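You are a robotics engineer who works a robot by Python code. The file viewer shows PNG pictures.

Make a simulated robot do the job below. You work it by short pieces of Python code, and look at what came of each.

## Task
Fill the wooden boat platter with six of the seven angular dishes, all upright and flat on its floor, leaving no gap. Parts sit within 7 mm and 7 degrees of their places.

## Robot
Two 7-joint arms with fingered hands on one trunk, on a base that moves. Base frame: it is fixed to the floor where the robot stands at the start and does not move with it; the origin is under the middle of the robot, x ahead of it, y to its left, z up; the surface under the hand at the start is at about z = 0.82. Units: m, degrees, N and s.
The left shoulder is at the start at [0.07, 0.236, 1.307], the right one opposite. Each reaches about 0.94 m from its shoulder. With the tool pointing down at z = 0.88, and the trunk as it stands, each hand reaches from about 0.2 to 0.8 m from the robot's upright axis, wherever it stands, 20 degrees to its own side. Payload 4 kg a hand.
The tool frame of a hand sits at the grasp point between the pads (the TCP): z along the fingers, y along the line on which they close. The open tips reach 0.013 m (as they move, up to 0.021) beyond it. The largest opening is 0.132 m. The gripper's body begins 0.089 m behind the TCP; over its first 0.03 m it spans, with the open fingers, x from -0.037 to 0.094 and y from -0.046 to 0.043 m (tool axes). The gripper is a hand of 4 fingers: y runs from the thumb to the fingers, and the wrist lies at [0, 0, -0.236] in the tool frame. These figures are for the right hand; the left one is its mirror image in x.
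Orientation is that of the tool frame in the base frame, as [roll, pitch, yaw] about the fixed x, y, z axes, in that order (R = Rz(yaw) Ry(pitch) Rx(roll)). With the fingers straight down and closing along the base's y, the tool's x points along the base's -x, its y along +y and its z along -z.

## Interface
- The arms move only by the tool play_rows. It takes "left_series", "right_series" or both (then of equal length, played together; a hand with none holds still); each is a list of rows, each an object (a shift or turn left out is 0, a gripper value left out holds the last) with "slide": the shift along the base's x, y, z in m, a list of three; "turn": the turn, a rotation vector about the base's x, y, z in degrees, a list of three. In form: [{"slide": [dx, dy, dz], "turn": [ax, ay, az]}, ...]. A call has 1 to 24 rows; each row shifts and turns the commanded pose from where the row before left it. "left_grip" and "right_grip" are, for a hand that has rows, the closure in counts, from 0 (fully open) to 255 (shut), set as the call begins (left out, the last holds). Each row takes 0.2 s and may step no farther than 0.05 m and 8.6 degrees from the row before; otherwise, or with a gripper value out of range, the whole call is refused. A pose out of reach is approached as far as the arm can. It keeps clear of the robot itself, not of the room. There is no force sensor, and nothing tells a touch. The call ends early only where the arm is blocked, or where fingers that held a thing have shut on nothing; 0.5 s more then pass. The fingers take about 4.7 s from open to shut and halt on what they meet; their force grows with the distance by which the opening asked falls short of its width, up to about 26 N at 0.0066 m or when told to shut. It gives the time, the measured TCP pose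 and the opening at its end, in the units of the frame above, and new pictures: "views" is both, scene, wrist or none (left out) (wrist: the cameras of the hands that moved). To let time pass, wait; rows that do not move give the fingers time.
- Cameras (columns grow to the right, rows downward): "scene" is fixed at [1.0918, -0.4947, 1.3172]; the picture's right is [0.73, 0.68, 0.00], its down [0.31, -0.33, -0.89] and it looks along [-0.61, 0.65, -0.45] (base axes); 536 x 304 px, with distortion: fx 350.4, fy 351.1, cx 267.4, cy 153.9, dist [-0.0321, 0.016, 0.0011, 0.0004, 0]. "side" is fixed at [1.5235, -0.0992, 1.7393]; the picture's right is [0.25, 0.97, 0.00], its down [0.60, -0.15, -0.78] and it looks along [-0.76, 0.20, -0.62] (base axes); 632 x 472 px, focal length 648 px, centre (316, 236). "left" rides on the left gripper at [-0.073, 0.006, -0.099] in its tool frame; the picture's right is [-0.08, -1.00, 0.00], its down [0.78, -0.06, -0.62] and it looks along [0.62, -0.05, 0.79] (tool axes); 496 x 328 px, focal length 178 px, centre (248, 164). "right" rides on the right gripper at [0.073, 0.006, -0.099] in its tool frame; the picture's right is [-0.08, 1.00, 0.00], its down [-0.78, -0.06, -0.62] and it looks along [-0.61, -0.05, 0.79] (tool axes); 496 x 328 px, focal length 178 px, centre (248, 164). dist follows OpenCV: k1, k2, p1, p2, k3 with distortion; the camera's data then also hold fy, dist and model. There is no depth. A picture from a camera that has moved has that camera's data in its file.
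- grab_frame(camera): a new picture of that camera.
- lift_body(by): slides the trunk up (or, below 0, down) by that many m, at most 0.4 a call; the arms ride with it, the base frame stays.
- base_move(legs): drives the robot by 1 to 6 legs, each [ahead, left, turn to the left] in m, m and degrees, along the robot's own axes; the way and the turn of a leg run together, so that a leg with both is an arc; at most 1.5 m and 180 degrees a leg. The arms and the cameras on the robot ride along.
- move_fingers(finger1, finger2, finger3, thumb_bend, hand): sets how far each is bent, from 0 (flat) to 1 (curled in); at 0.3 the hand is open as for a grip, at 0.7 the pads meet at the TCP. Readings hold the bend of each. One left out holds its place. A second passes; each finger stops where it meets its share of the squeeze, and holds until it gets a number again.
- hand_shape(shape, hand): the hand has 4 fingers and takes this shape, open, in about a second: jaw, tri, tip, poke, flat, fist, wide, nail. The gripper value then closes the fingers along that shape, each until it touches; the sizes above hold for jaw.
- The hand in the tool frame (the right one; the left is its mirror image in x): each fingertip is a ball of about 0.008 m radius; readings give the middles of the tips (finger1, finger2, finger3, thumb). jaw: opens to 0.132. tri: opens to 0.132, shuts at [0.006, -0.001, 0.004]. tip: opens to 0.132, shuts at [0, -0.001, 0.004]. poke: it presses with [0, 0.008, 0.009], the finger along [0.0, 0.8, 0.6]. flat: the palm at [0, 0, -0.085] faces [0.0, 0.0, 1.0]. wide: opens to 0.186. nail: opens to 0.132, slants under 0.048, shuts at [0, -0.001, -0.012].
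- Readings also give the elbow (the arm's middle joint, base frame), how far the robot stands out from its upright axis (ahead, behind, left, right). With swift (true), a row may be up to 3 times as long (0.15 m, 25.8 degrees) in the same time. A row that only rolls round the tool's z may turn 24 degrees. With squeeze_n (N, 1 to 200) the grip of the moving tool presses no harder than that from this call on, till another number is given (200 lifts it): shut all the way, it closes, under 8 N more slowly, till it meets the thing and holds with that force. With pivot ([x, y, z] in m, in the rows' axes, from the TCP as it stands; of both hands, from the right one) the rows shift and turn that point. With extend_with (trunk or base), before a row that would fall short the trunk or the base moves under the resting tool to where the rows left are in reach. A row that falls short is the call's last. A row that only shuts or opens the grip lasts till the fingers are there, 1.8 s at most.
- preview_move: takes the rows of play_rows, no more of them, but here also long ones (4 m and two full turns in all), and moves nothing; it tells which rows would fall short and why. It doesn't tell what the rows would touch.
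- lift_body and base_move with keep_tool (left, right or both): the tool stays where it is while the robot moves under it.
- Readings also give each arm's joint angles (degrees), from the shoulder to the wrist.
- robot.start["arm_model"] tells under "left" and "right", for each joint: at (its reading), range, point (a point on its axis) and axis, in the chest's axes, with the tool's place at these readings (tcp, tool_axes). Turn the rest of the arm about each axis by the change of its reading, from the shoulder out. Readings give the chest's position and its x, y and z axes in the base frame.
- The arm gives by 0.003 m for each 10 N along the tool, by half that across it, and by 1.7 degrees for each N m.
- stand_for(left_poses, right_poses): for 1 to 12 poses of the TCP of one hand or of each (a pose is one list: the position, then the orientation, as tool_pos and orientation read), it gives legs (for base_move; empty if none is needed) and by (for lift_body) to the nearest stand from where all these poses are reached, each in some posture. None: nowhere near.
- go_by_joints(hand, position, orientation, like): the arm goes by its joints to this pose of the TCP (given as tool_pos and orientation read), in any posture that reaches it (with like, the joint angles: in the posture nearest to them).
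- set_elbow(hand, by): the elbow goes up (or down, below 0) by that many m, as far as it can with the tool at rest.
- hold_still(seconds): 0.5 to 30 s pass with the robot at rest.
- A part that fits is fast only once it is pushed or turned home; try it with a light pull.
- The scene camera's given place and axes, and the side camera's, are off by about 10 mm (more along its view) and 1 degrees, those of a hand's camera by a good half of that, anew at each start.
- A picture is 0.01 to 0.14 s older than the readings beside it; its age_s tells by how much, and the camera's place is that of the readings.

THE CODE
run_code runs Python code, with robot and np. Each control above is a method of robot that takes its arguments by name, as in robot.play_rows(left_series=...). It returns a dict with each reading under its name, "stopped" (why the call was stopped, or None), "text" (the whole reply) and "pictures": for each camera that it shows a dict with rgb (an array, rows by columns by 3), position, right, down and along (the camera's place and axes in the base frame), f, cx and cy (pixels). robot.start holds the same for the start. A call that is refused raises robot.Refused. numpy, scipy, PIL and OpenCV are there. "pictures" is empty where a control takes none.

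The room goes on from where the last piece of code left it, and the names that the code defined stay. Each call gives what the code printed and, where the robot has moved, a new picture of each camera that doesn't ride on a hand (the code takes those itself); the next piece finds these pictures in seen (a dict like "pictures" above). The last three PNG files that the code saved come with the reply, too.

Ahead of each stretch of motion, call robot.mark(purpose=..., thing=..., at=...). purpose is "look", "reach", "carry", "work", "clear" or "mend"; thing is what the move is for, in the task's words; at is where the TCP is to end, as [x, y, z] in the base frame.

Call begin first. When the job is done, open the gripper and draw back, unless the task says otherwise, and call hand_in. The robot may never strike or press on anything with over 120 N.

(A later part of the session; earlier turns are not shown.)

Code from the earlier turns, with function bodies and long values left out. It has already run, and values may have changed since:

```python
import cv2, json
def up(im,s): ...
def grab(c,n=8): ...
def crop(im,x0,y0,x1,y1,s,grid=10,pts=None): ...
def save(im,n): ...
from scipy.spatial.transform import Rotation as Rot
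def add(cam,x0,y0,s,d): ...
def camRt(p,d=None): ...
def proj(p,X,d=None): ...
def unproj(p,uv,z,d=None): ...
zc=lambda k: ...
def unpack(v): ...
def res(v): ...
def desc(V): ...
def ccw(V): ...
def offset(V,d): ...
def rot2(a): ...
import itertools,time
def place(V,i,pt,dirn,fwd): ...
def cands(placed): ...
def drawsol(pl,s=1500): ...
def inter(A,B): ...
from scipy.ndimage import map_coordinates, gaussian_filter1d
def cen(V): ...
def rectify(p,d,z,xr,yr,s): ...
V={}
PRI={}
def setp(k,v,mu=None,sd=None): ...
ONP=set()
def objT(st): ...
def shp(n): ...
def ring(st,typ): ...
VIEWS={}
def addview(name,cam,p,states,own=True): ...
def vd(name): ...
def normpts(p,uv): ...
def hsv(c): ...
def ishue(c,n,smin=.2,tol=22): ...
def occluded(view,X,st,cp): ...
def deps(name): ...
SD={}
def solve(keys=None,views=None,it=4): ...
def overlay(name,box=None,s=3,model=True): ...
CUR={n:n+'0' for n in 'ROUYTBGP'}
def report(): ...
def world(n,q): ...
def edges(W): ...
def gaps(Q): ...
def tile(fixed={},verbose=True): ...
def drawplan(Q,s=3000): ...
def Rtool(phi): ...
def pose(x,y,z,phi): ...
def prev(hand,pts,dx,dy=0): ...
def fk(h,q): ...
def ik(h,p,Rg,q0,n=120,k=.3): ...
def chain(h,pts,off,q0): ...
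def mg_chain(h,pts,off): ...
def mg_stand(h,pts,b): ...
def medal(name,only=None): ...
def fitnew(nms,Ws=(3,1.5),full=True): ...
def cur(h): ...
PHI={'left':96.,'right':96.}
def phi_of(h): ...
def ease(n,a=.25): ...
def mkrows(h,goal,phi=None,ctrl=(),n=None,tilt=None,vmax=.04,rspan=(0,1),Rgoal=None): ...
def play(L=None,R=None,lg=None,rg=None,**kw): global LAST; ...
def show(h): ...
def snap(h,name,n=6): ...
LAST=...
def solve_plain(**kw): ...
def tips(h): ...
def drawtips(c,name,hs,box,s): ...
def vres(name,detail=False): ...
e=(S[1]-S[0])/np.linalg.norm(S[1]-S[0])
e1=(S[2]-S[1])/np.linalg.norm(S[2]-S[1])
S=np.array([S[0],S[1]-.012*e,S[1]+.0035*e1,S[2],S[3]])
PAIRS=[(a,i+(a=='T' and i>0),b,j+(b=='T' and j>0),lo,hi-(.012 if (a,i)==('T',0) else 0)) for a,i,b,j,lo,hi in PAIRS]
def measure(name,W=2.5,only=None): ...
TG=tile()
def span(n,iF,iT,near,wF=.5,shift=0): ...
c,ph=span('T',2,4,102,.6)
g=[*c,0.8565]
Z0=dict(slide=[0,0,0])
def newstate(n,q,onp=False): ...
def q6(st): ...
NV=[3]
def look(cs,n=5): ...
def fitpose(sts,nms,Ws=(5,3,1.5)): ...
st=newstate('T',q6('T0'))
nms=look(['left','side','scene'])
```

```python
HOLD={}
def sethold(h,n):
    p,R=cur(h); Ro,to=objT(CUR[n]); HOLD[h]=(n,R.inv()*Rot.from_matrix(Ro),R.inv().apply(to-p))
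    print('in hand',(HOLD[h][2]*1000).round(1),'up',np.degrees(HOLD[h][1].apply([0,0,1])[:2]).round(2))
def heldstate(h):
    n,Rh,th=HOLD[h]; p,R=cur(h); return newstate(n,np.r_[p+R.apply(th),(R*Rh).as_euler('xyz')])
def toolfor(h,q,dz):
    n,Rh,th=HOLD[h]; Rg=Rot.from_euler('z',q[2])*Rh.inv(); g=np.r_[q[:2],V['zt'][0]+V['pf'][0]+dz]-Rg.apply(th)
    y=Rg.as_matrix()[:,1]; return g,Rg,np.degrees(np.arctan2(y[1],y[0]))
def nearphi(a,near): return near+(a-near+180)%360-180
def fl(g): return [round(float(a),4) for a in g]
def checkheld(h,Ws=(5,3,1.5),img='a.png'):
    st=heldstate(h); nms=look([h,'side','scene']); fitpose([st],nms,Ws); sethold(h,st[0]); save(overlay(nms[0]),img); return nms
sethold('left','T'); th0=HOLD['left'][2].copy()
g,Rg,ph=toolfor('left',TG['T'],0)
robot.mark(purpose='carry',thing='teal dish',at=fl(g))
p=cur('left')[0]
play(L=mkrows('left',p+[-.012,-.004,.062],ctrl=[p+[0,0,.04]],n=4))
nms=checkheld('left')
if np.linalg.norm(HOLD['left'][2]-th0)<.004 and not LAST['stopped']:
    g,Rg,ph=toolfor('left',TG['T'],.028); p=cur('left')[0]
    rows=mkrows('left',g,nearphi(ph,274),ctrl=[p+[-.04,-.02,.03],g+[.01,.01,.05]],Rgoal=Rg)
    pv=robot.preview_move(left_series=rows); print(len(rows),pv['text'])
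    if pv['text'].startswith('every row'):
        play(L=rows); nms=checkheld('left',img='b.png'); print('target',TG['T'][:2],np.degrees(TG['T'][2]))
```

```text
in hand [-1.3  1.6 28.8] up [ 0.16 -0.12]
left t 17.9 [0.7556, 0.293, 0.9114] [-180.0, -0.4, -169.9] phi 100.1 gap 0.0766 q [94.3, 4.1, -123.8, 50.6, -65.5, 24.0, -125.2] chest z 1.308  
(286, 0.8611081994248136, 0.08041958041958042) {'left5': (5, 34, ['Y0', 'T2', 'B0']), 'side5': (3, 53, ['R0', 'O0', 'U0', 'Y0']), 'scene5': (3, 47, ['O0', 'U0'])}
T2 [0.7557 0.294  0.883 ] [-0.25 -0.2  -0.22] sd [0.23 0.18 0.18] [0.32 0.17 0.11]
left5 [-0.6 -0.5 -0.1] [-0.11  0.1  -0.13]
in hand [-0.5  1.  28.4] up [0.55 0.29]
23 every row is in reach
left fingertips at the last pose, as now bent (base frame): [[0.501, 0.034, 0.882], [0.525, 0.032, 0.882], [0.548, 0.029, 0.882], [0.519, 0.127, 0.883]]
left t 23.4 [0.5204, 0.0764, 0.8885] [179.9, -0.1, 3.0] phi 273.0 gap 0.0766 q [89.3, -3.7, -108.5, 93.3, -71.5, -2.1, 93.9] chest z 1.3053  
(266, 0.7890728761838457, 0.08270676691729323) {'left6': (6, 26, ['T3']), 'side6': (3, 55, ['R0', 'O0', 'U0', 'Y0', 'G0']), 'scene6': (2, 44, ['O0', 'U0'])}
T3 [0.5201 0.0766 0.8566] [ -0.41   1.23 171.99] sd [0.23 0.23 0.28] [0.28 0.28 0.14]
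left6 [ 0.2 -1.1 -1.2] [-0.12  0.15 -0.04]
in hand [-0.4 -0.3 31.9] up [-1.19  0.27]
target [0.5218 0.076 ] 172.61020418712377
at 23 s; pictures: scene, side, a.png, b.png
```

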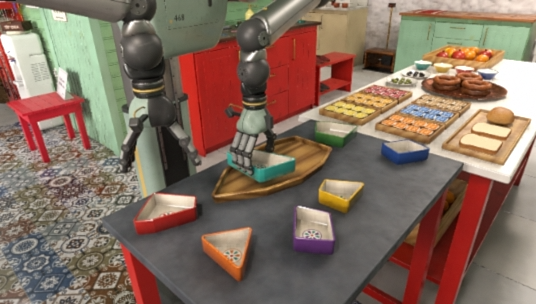

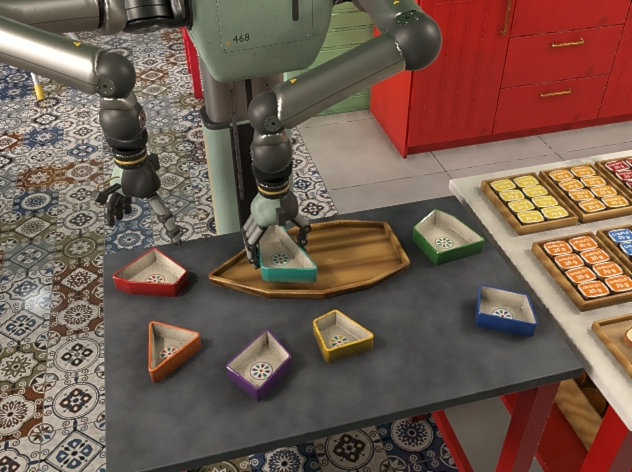

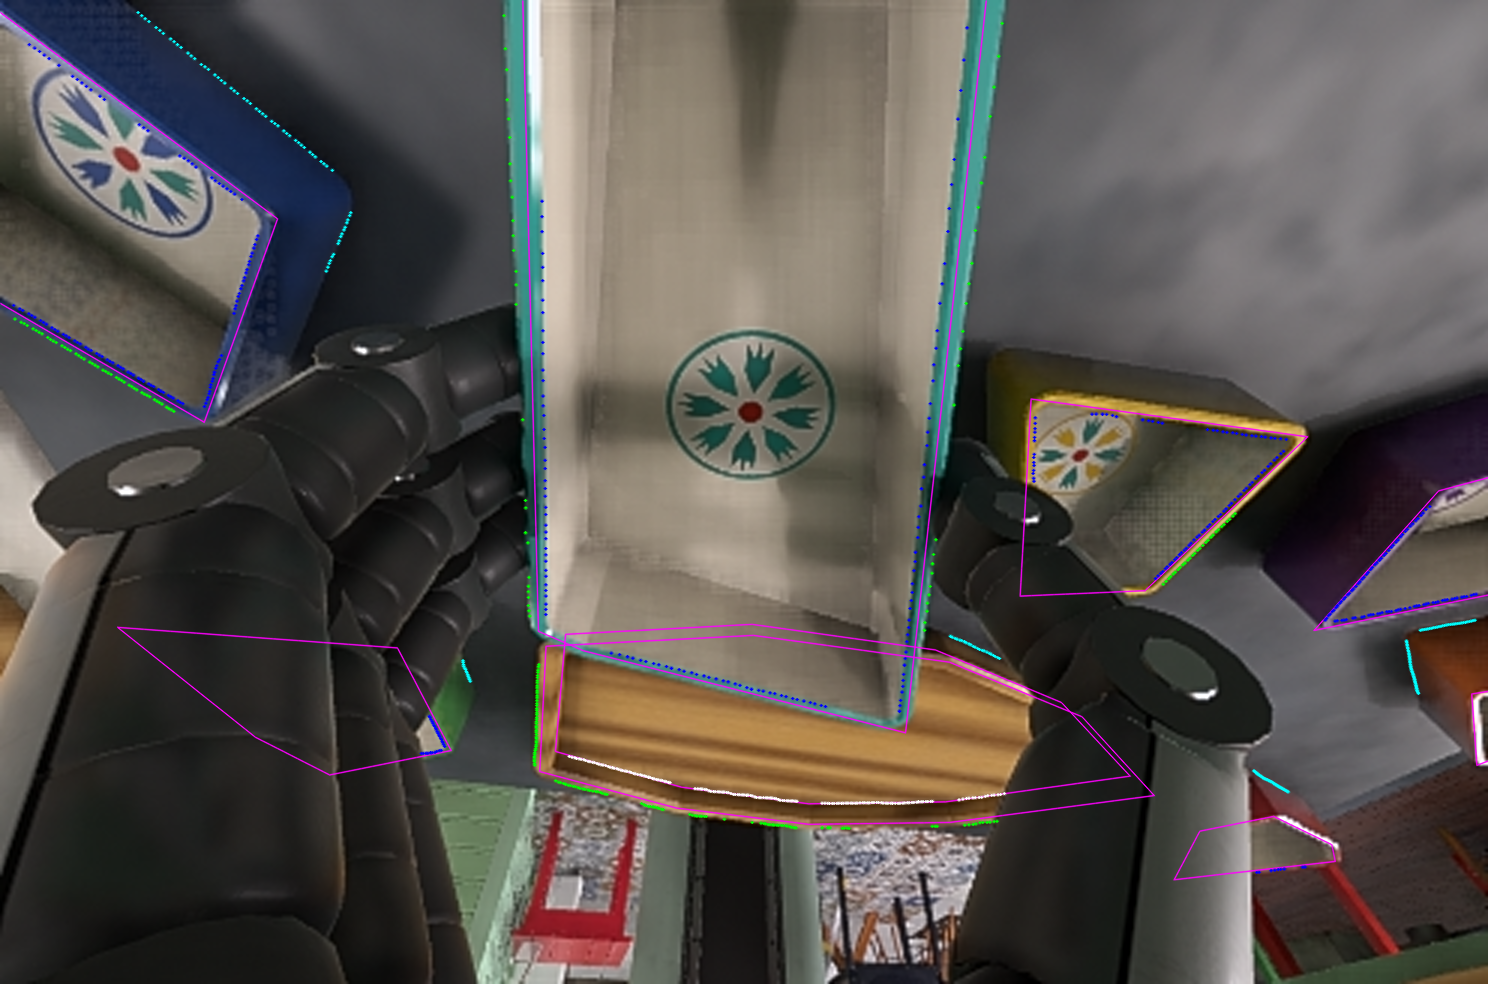

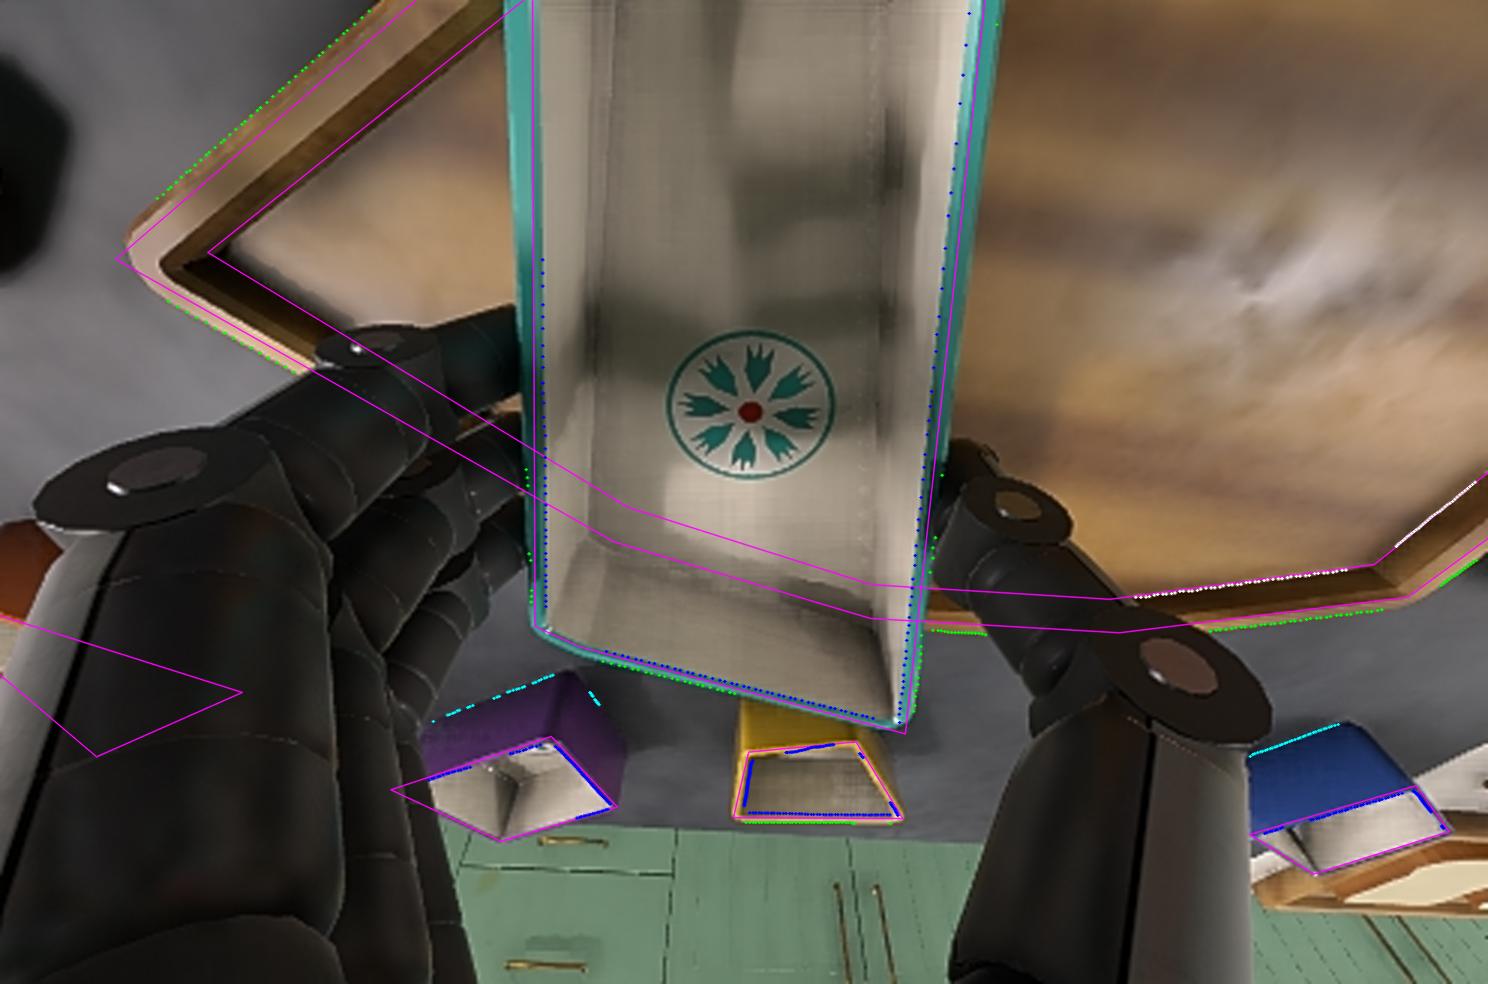

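```python
LINK={}
_objT0=objT
def vcam(name):
    v=VIEWS[name]; d=vd(name); return v['R0']@cv2.Rodrigues(d[3:6])[0],v['t0']+v['R0']@d[:3]
def objT(st):
    if st not in LINK: return _objT0(st)
    now,ref,s0=LINK[st]; R0,t0=objT(s0); Ra,ta=vcam(ref); Rb,tb=vcam(now); M=Rb@Ra.T; q=V['pose_'+st]
    return M@R0@cv2.Rodrigues(q[3:])[0],M@(t0-ta)+tb+q[:3]
_deps0=deps
def deps(name):
    d=_deps0(name)
    for st in VIEWS[name]['states']:
        while st in LINK:
            now,ref,s0=LINK[st]; d|={'v_'+now,'v_'+ref,'pose_'+s0,'cam_'+VIEWS[now]['cam']}; st=s0
    return d
def link(st,now,ref,s0,sd=(.0002,.1)):
    LINK[st]=(now,ref,s0); setp('pose_'+st,np.zeros(6),sd=[sd[0]]*3+[np.radians(sd[1])]*3)
setp('pose_T1',[.7687,.2978,0.005],sd=[.02,.02,.3]); link('T2','left5','left4','T1',(.0004,.2)); link('T3','left6','left5','T2',(.0001,.05))
VS=np.r_[[.0008]*3,[np.radians(.15)]*3]
for k in V:
    if k.startswith('v_'): PRI[k]=(np.zeros(6),VS)
_addview0=addview
def addview(name,cam,p,states):
    _addview0(name,cam,p,states)
    if cam in PHI: PRI['v_'+name]=(np.zeros(6),VS)
_measure0=measure; _medal0=medal
def measure(name,W=2.5): _measure0(name,W,VIEWS[name].get('only'))
def medal(name): _medal0(name,VIEWS[name].get('only'))
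def only(name,sts): VIEWS[name]['only']=list(sts); VIEWS[name]['E']={k:e for k,e in VIEWS[name]['E'].items() if k[0] in sts}; VIEWS[name]['M']={k:e for k,e in VIEWS[name]['M'].items() if k in sts}
for c in('side','scene'):
    only(c+'2',['none'])
    for k,s in((4,'T1'),(5,'T2'),(6,'T3')): only(c+str(k),[s])
def pq(st):
    q=q6(st); print(st,q[:3].round(4),np.degrees(q[3:]).round(2),'above floor %.1f'%((q[2]-V['zt'][0]-V['pf'][0])*1000))
def refit(Ws=(2,),it=2):
    t=time.time()
    for W in Ws:
        for n in VIEWS: measure(n,W if VIEWS[n]['cam'] in PHI else 1.5); medal(n)
        o=solve(it=it)
    print(o,time.time()-t); report()
refit((3,2)); TG=tile()
for n in VIEWS:
    if 'v_'+n in V: print(n,(V['v_'+n][:3]*1000).round(1),np.degrees(V['v_'+n][3:]).round(2))
for s in('T1','T2','T3'): pq(s)
print('target',TG['T'][:2],np.degrees(TG['T'][2]))
def resid(name,pre=''):
    r,keys=vres(name,True); print(name,{''.join(map(str,k)):r[2*i:2*i+2].round(1).tolist() for i,k in enumerate(keys) if k[0][0] in pre})
resid('left6','TP'); resid('side6','T'); resid('scene6','T')
save(np.hstack([overlay('side6',(235,205,345,305),7),overlay('scene6',(205,115,315,215),7)]),'a.png'); save(overlay('left6'),'b.png')
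```

```text
(964, 0.8114398670476323, 0.07053941908713693) 14.31965684890747
scene [ 9.6  2.2 -7.4] [ 0.14 -0.68  1.06] [0.43 0.3 ] sd [1.4 1.  1. ]
side [ 3.4 -3.5  4.4] [-0.51 -0.2   0.6 ] [0.43 0.36] sd [1.6 1.3 1.1]
left [ 3.7  0.1 10.6] [-0.25  0.12 -0.05] [0.45 0.49] sd [0.5 0.5 0.6]
right [-6.   3.1  5.8] [ 0.02 -0.36  0.58] [0.43 0.72] sd [0.6 0.6 0.6]
{'zt': (821.6, 0.6), 'h': (35.3, 0.3), 'r': (1.7, 0.0), 'bo': (-0.4, 0.3), 'zm': (4.2, 0.3), 'ph': (20.6, 0.5), 'pr': (2.1, 0.6), 'pf': (8.8, 0.4), 'pin': (-7.0, 0.5), 'pbo': (-1.5, 0.7)}
centre-line gaps (rim, dish) mm [9.4998 7.1927] rms 0.527318269196909
{'O2T2': [7.3, 7.3], 'O0P8': [9.2, 10.0], 'O1P0': [9.9, 9.2], 'T4G0': [7.3, 6.8], 'T4Y1': [7.4, 7.1], 'T0P7': [8.7, 9.6], 'T3P1': [10.0, 8.3], 'G4Y2': [7.8, 8.0], 'G3B3': [7.1, 7.4], 'G3R0': [7.3, 7.2], 'G1P1': [10.0, 10.0], 'G2P2': [9.8, 9.7], 'Y3R0': [6.7, 7.4], 'Y0P6': [10.6, 9.8], 'B2R1': [6.7, 6.4], 'B0P3': [8.8, 8.8], 'B1P4': [9.6, 9.6], 'R2P4': [10.1, 9.8], 'R3P5': [9.0, 8.1], 'R4P6': [9.7, 9.8]}
left0 [0.2 0.2 0.3] [-0.02 -0.02 -0.22]
right0 [-0.9  0.8 -1.1] [-0.03 -0.05  0.01]
left1 [-0.4 -0.1 -0.8] [-0.01 -0.02  0.07]
right1 [1.1 0.7 0.9] [ 0.12 -0.05  0.04]
right2 [-0.5 -1.3  0.3] [-0.09  0.03  0.07]
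left2 [ 0.  -0.1  0.6] [ 0.05 -0.08  0.07]
left3 [-0.1 -0.3 -0.1] [-0.08 -0.03  0.05]
left4 [ 0.3 -0.1 -0.1] [-0.09  0.1   0.08]
left5 [-0.2  0.6  0.6] [ 0.05 -0.01 -0.04]
left6 [ 0.3 -0.3 -0.4] [ 0.04  0.09 -0.02]
T1 [0.7691 0.2974 0.8216] [0.   0.   0.33] above floor -8.8
T2 [0.7566 0.2936 0.884 ] [-0.06  0.11 -0.15] above floor 53.6
T3 [0.5201 0.0771 0.8585] [ -0.08   0.02 172.59] above floor 28.1
target [0.5226 0.0766] 172.65268828854173
left6 {'T3in0': [0.1, 1.0], 'T3in2': [-0.4, -1.4], 'T3in4': [-1.2, -1.1], 'T3out0': [-2.8, -2.3], 'T3out2': [-1.2, -1.3], 'T3out4': [-1.3, 0.7], 'P0out0': [0.5, 0.9], 'P0out4': [0.1, -0.1], 'P0out5': [0.5, 0.9], 'P0out6': [0.7, 0.2], 'P0out8': [-0.5, -0.6], 'P0fl4': [-0.3, -0.5], 'P0fl5': [0.2, 0.5], 'T3med': [0.2, 0.3]}
side6 {'T3in0': [-1.0, -0.3], 'T3in2': [3.3, 0.5], 'T3in4': [1.8, 1.5]}
scene6 {'T3in0': [-0.3, 0.3]}
at 23 s; pictures: a.png, b.png
```

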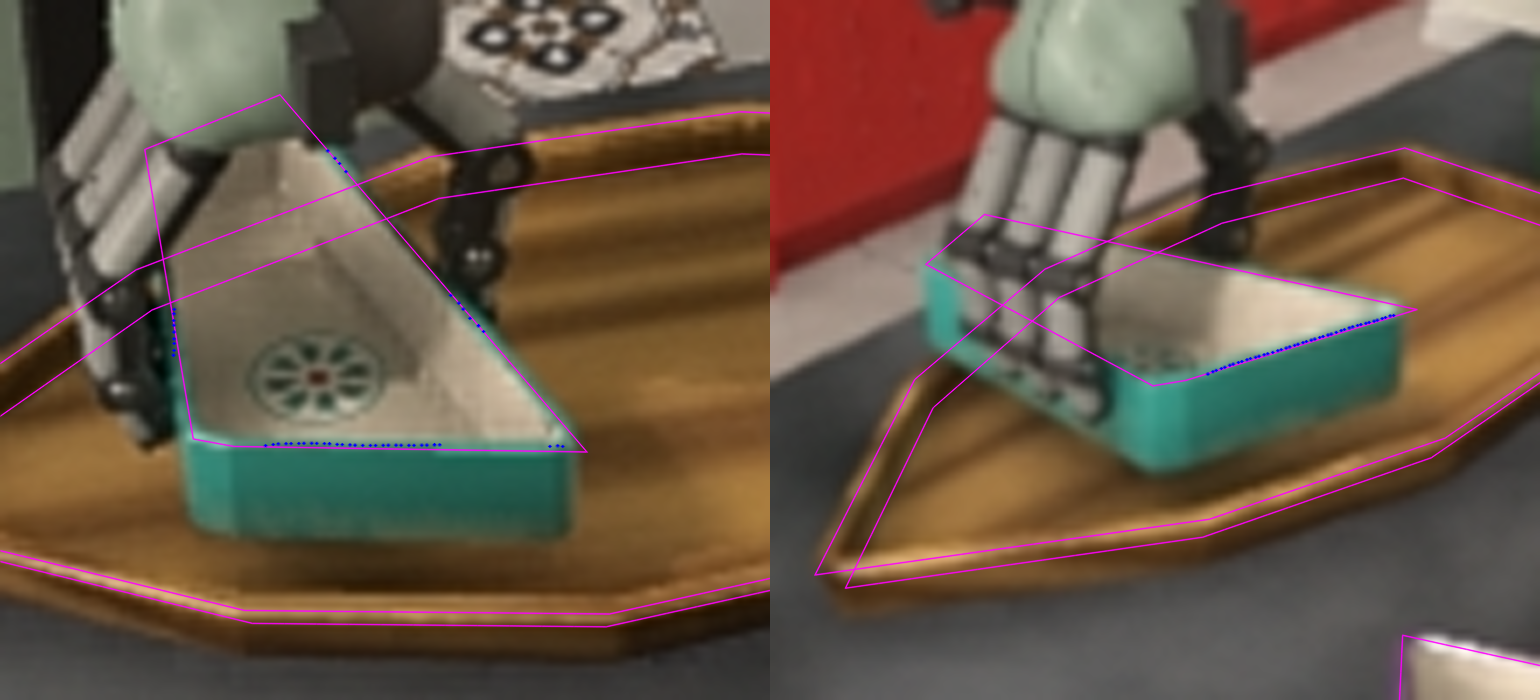

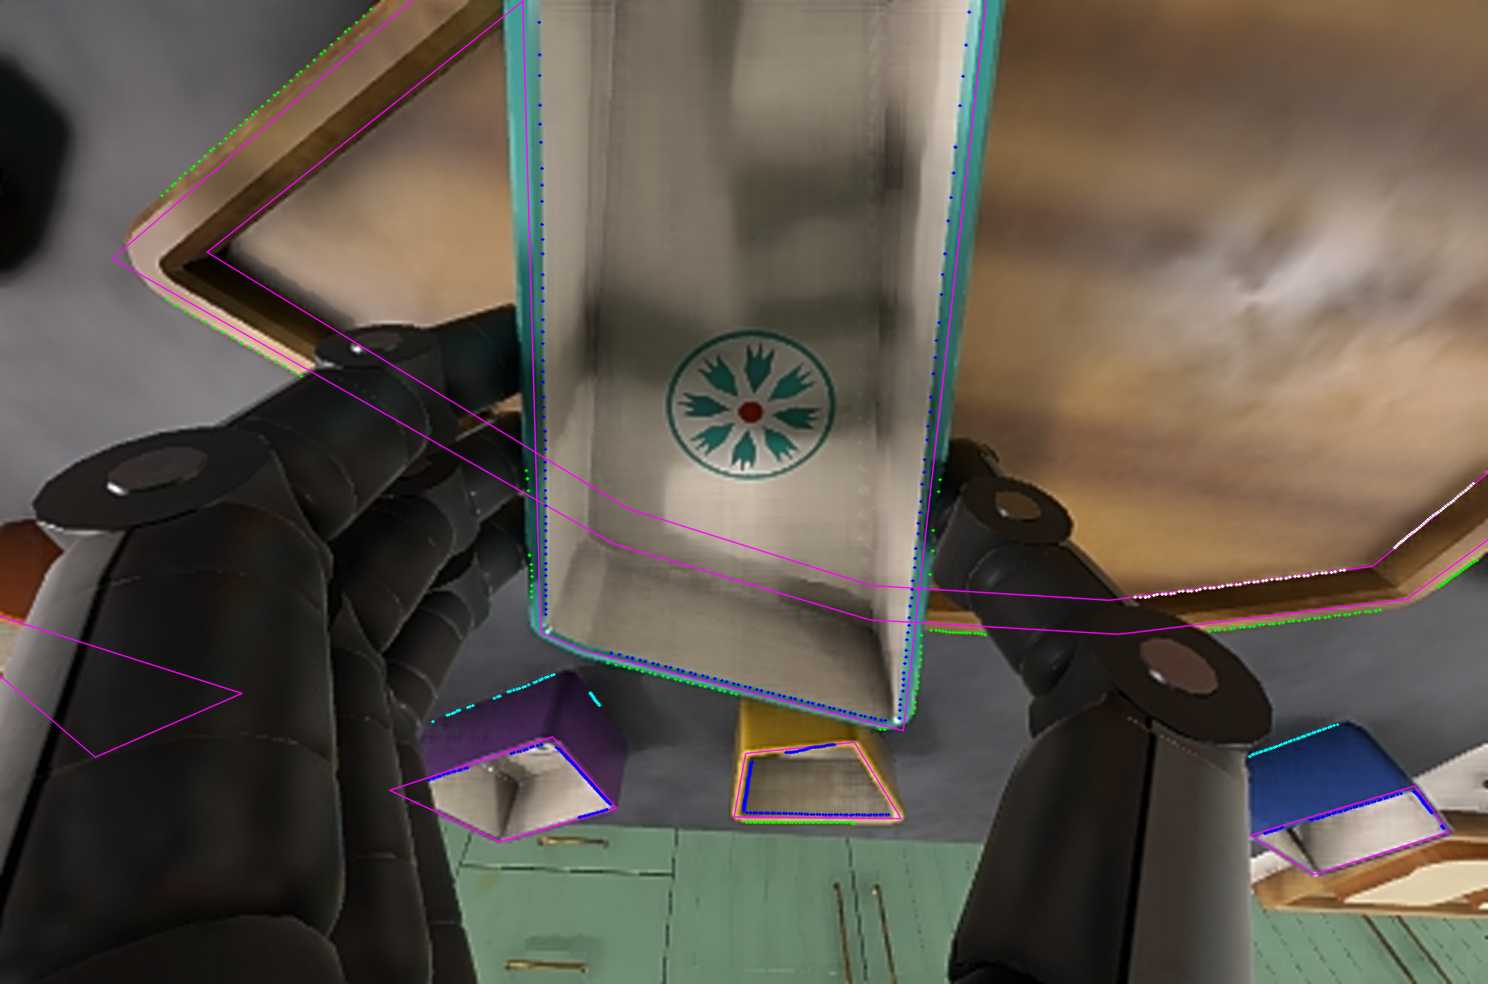

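```python
def rectview(name,z,xr,yr,s,polys=()):
    im=rectify(VIEWS[name]['p'],vd(name),z,xr,yr,s).copy()
    for W,c in polys: cv2.polylines(im,[np.round(np.c_[(W[:,1]-yr[0])*s,(W[:,0]-xr[0])*s]*16).astype(np.int32)],True,c,1,cv2.LINE_AA,4)
    return im
Wp=world('P',V['pose_P0']); zt=V['zt'][0]; ztop=zt+V['ph'][0]+V['pr'][0]
pl=[(offset(Wp,-.007),(255,0,255)),(offset(Wp,.002),(0,255,0))]
save(rectview('left6',ztop-.001,(.42,.56),(-.08,.06),9000,pl),'a.png')
save(np.hstack([rectview(n,ztop-.001,(.42,.6),(.3,.37),6000,pl) for n in('left0','left1','right1','left6')]),'b.png')
Q={'T':q6('T3')[[0,1,5]]}; print({k:(g*1000).round(1) for k,g in gaps(Q).items()})
print([np.round(x,1) for x in desc(shp('T'))],SD['sh_T']*1000)
```

```text
{('T', 0, 'P', 7): array([11.1, 12.1]), ('T', 3, 'P', 1): array([7.8, 6.2])}
[array([ 98.7,  12. , 133.9,  47.8, 190.1]), array([ 58.4, 166.3, 115.7, 114. ,  85.6]), np.float64(-118.6)] [0.4468 0.4065 0.552  1.9749 1.9979 0.4159 0.6638 0.4745 0.5997 0.5054]
at 23 s; pictures: a.png, b.png
```

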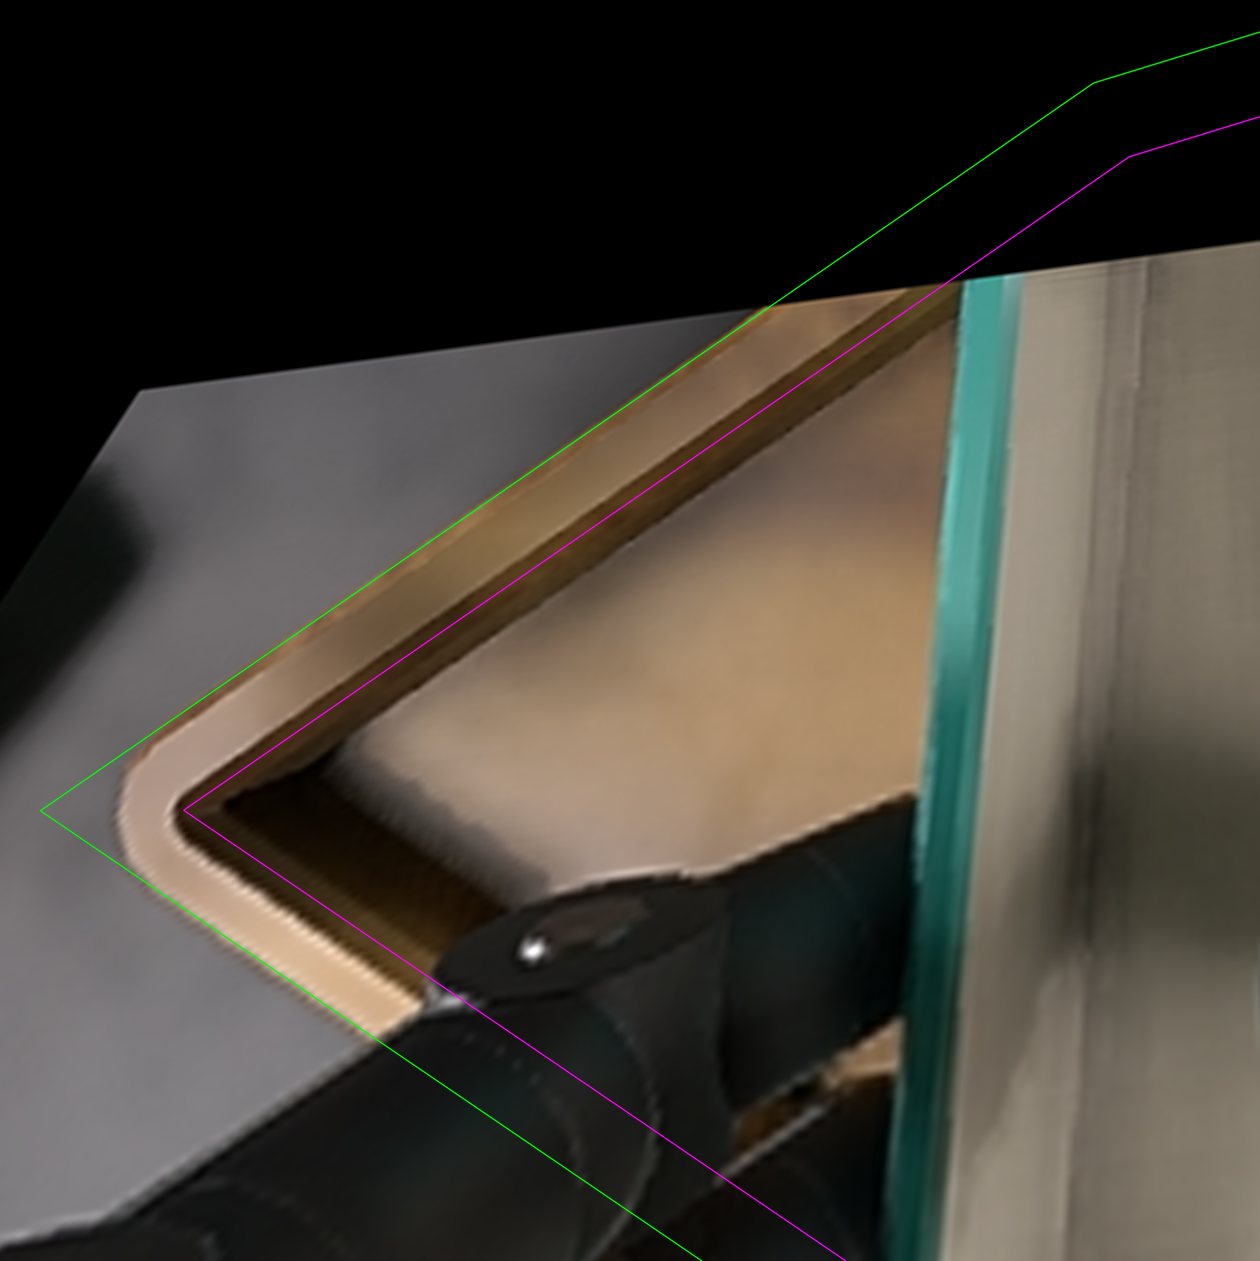

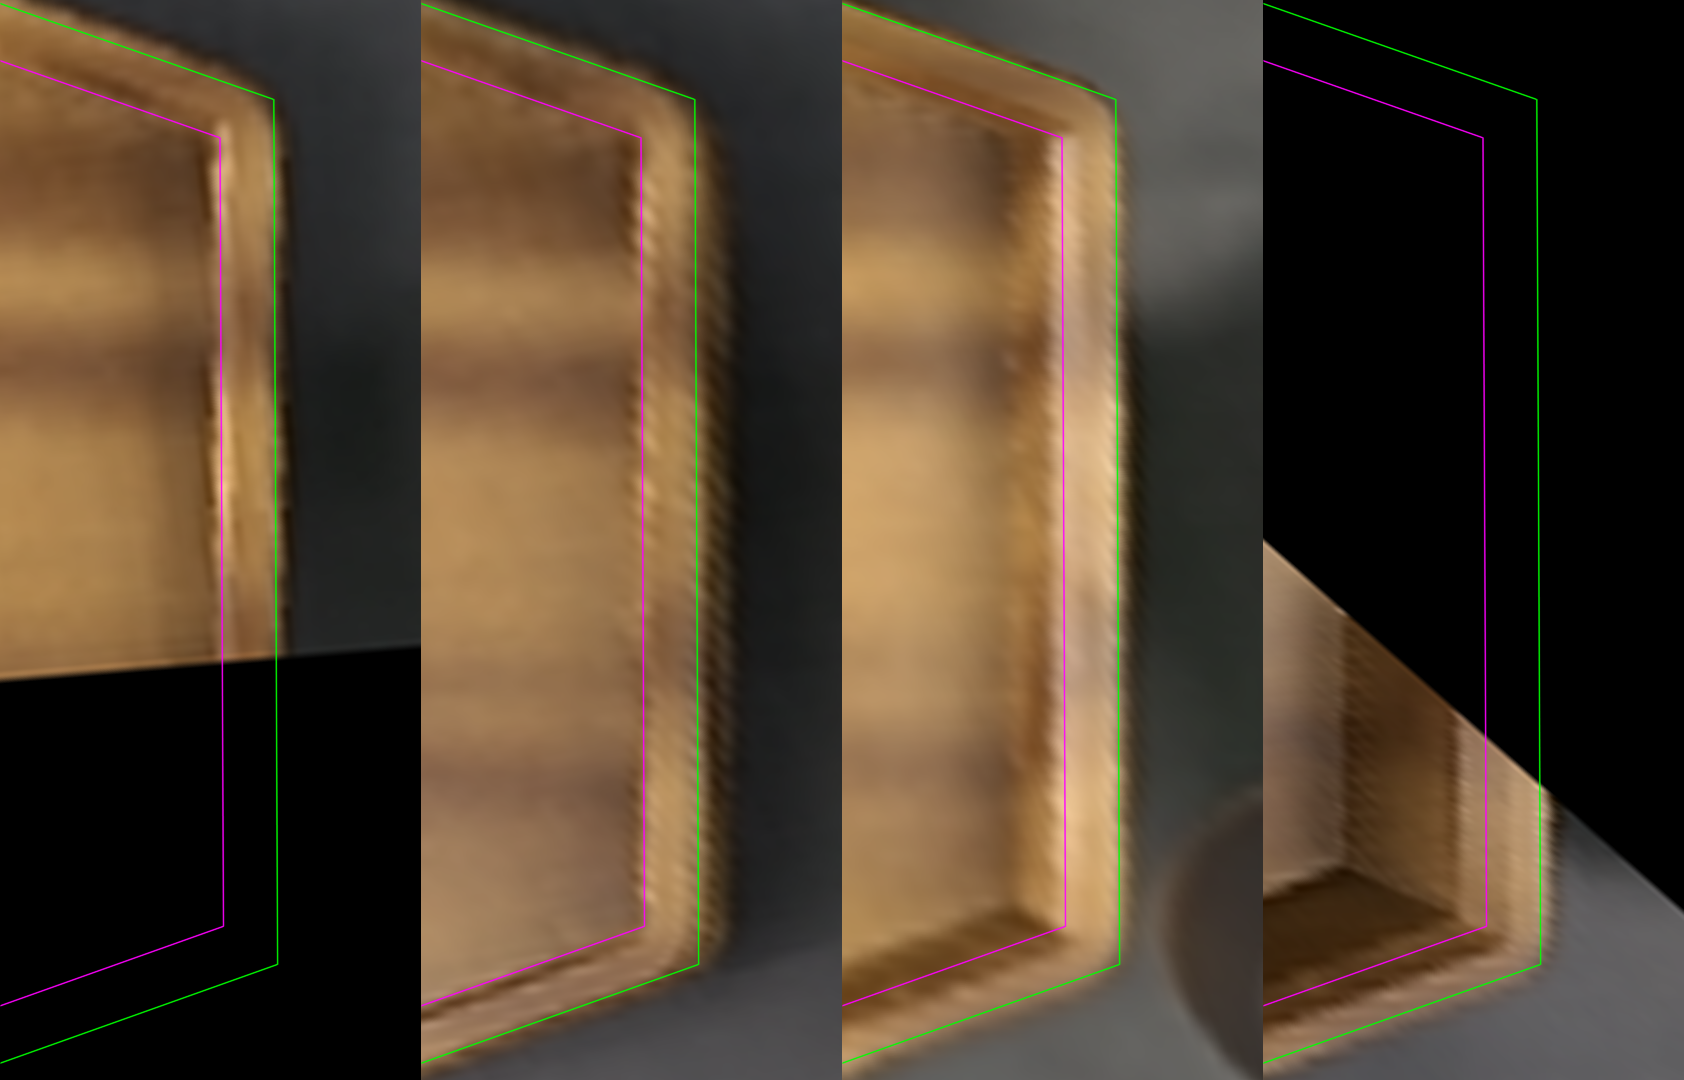

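```python
def finerows(h,st,way,rot_rows=2):
    # way: dish poses (x,y,dz over the floor), one per row; last arg yaw
    pts,yaw=way; Ro,to=objT(st); p=cur(h)[0]; dR=Rot.from_euler('z',yaw)*Rot.from_matrix(Ro).inv(); rv=dR.as_rotvec(); rows=[]; pp=p; a0=0
    for i,(x,y,dz) in enumerate(pts):
        a=min(1,(i+1)/rot_rows); pn=np.array([x,y,V['zt'][0]+V['pf'][0]+dz])+Rot.from_rotvec(rv*a).apply(p-to)
        rows.append(dict(slide=(pn-pp).tolist(),turn=np.degrees(rv*(a-a0)).tolist())); pp=pn; a0=a
    return rows
LASTV={'left':'left6'}
def held(h,n,sd=(.0005,.3),Ws=(4,2),plat=False):
    s0=CUR[n]; st=newstate(n,np.zeros(6)); sts=[st]
    if plat: sts.append(newstate('P',V['pose_'+CUR['P']].copy()))
    nms=look([h,'side','scene']); link(st,nms[0],LASTV[h],s0,sd); LASTV[h]=nms[0]
    for m in nms[1:]: only(m,sts)
    keys=['pose_'+s for s in sts]+['v_'+nms[0]]
    for W in Ws:
        for m in nms: measure(m,W if m==nms[0] else max(1.5,W/2)); medal(m)
        o=solve(keys,nms,it=5)
    q=V['pose_'+st]; print(o,nms,'slip',(q[:3]*1000).round(1),np.degrees(q[3:]).round(2),'v',(V['v_'+nms[0]][:3]*1000).round(1),np.degrees(V['v_'+nms[0]][3:]).round(2)); pq(st); sethold(h,n)
    if plat: print('platter',((V['pose_'+sts[1]]-V['pose_P0'])*[1000,1000,57.3]).round(2))
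    print('target',TG[n][:2],np.degrees(TG[n][2]).round(2))
    return nms
x,y,a=TG['T']
rows=finerows('left','T3',([(x-.001,y+.002,.024),(x,y+.0035,.018),(x,y+.0035,.012),(x,y+.003,.006),(x,y+.0015,.002),(x,y,.0008),(x,y,-.0003)],a))
play(L=rows)
nms=held('left','T',plat=True)
save(np.hstack([overlay(nms[1],(235,205,345,305),7),overlay(nms[2],(205,115,315,215),7)]),'a.png'); save(overlay(nms[0]),'b.png')
```

```text
left t 25.1 [0.524, 0.0763, 0.8604] [179.9, -0.2, 3.0] phi 273.0 gap 0.0763 q [86.5, -4.5, -110.6, 90.2, -69.5, -3.9, 91.7] chest z 1.3054  
(94, 0.6045704357706617, 0.0425531914893617) ['left7', 'side7', 'scene7'] slip [ 0.1  0.2 -0.1] [-0.13  0.1   0.02] v [ 0.1 -1.   0.9] [-0.07  0.2  -0.09]
T4 [0.5221 0.0758 0.8309] [ -0.27   0.22 172.64] above floor 0.5
in hand [-2.   0.3 29.5] up [-0.07  0.33]
platter [-0.22 -0.    0.05]
target [0.5226 0.0766] 172.65
at 25 s; pictures: scene, side, a.png, b.png
```

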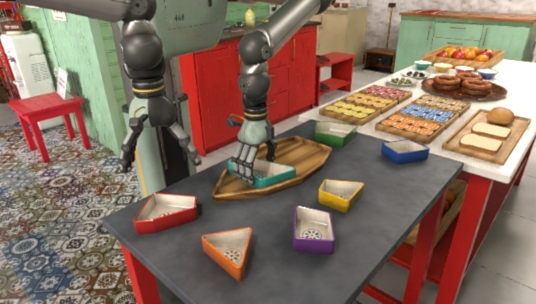

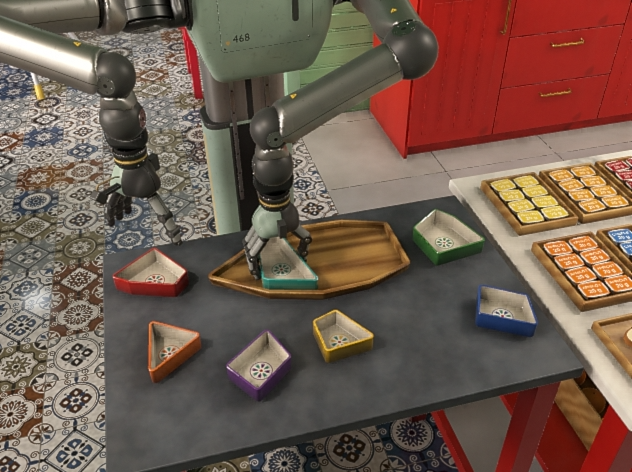

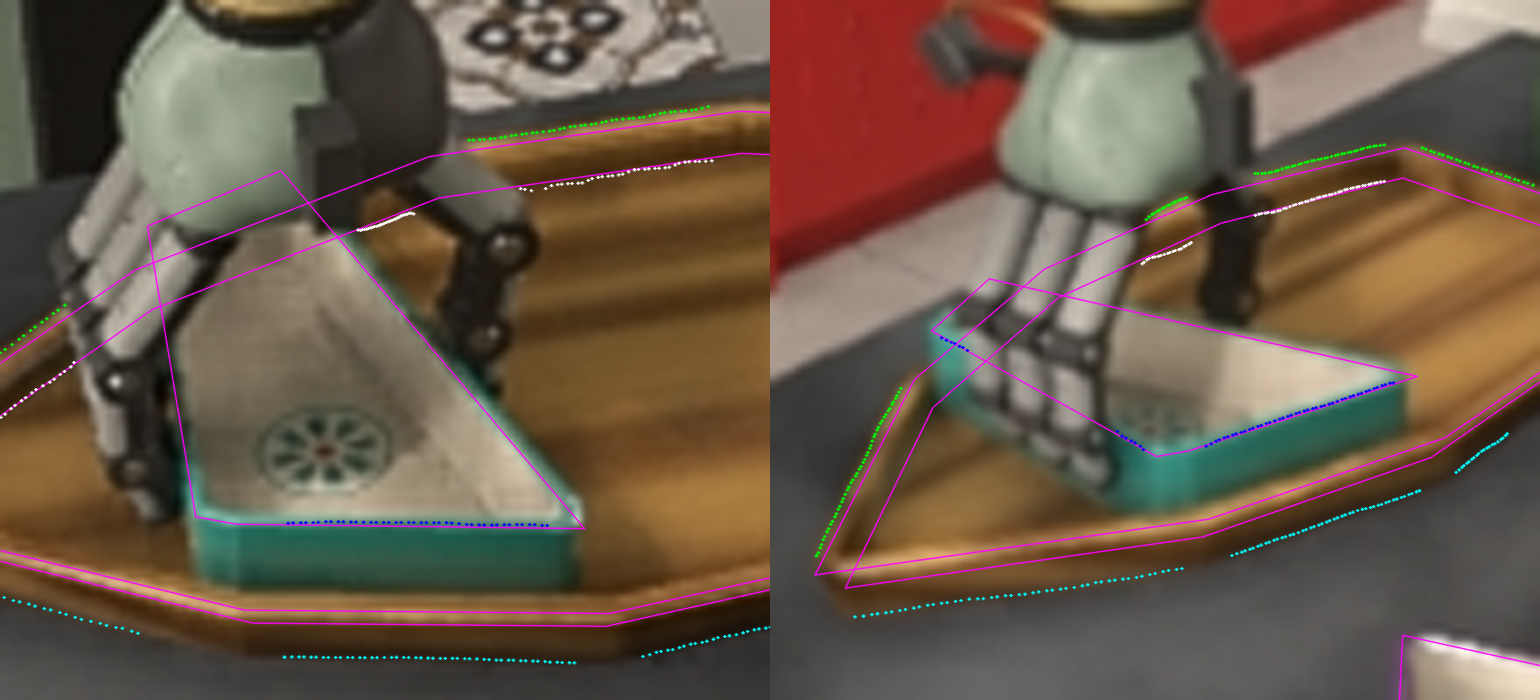

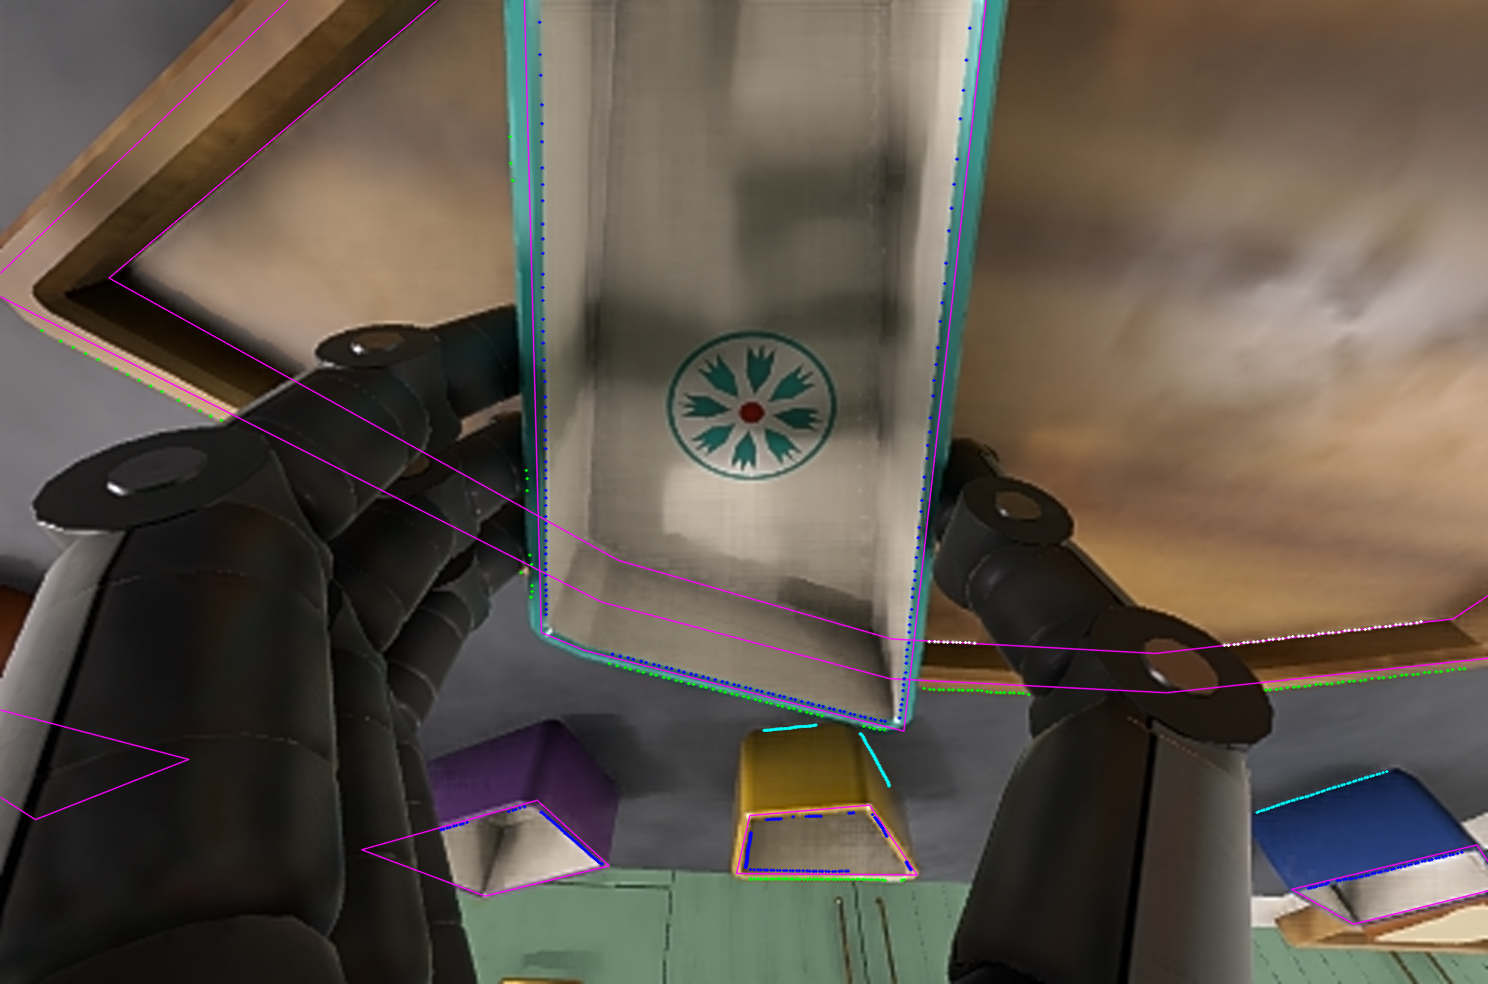

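```python
def release(h,n,grip,name,wait=3,dz=-.0004,rise=(.008,.018,.026)):
    p=cur(h)[0]; robot.mark(purpose='clear',thing=name,at=fl(p+[0,0,sum(rise)]))
    rows=[dict(slide=[0,0,dz])]+[Z0]*(wait-1)+[dict(slide=[0,0,a]) for a in rise]
    play(**({'L':rows,'lg':grip} if h=='left' else {'R':rows,'rg':grip}))
    return newstate(n,q6(CUR[n])[[0,1,5]],onp=True)
def mergeP(keep='P0'):
    st=CUR['P']; CUR['P']=keep
    for v in VIEWS.values():
        v['states']=[keep if s==st else s for s in v['states']]
        if 'only' in v: v['only']=[s for s in v['only'] if s!=st]; v['E']={k:e for k,e in v['E'].items() if k[0]!=st}
        else: v['E']={((keep,)+k[1:] if k[0]==st else k):e for k,e in v['E'].items()}
mergeP()
st=release('left','T',52,'teal dish')
c,ph=span('B',0,2,146)
robot.mark(purpose='reach',thing='blue dish',at=fl([*c,.8526]))
p=cur('left')[0]; g=np.r_[c,.93]
rows=mkrows('left',g,ph,ctrl=[p+[.02,.04,.06],g+[-.03,-.05,.04]])
pv=robot.preview_move(left_series=rows+[dict(slide=[0,0,-.078])]); print(len(rows),pv['text'])
if pv['text'].startswith('every row'): play(L=rows)
nms=look(['left','side','scene'])
for m in nms[1:]: only(m,[st])
fitpose([st],nms,(3,2))
save(overlay(nms[0]),'a.png'); save(np.hstack([overlay(nms[1],(235,205,345,305),7),overlay(nms[2],(205,115,315,215),7)]),'b.png')
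```

```text
left t 28.1 [0.5253, 0.0747, 0.9102] [179.9, -0.1, 3.0] phi 273.0 gap 0.1044 q [94.3, -4.2, -109.7, 95.1, -69.6, 2.2, 96.0] chest z 1.3067  
gap 79.8 finger at 53 of 91 thumb at 62 of 107
19 every row is in reach
left fingertips at the last pose, as now bent (base frame): [[0.716, 0.524, 0.847], [0.704, 0.505, 0.846], [0.69, 0.486, 0.847], [0.806, 0.439, 0.848]]
left t 32.9 [0.7541, 0.4722, 0.9302] [179.8, 0.3, -123.1] phi 146.9 gap 0.1044 q [97.7, 19.8, -129.0, 51.2, -64.6, 27.5, -93.7] chest z 1.3058  
(80, 0.9497059235799663, 0.1125) {'left8': (1, 33, ['B0']), 'side8': (3, 3, ['T5']), 'scene8': (2, 2, [])}
T5 [0.5211 0.0768] [172.84] sd [0.39 0.36] [0.45]
left8 [-2.2 -0.9 -0.7] [0.02 0.11 0.14]
at 33 s; pictures: scene, side, a.png, b.png
```

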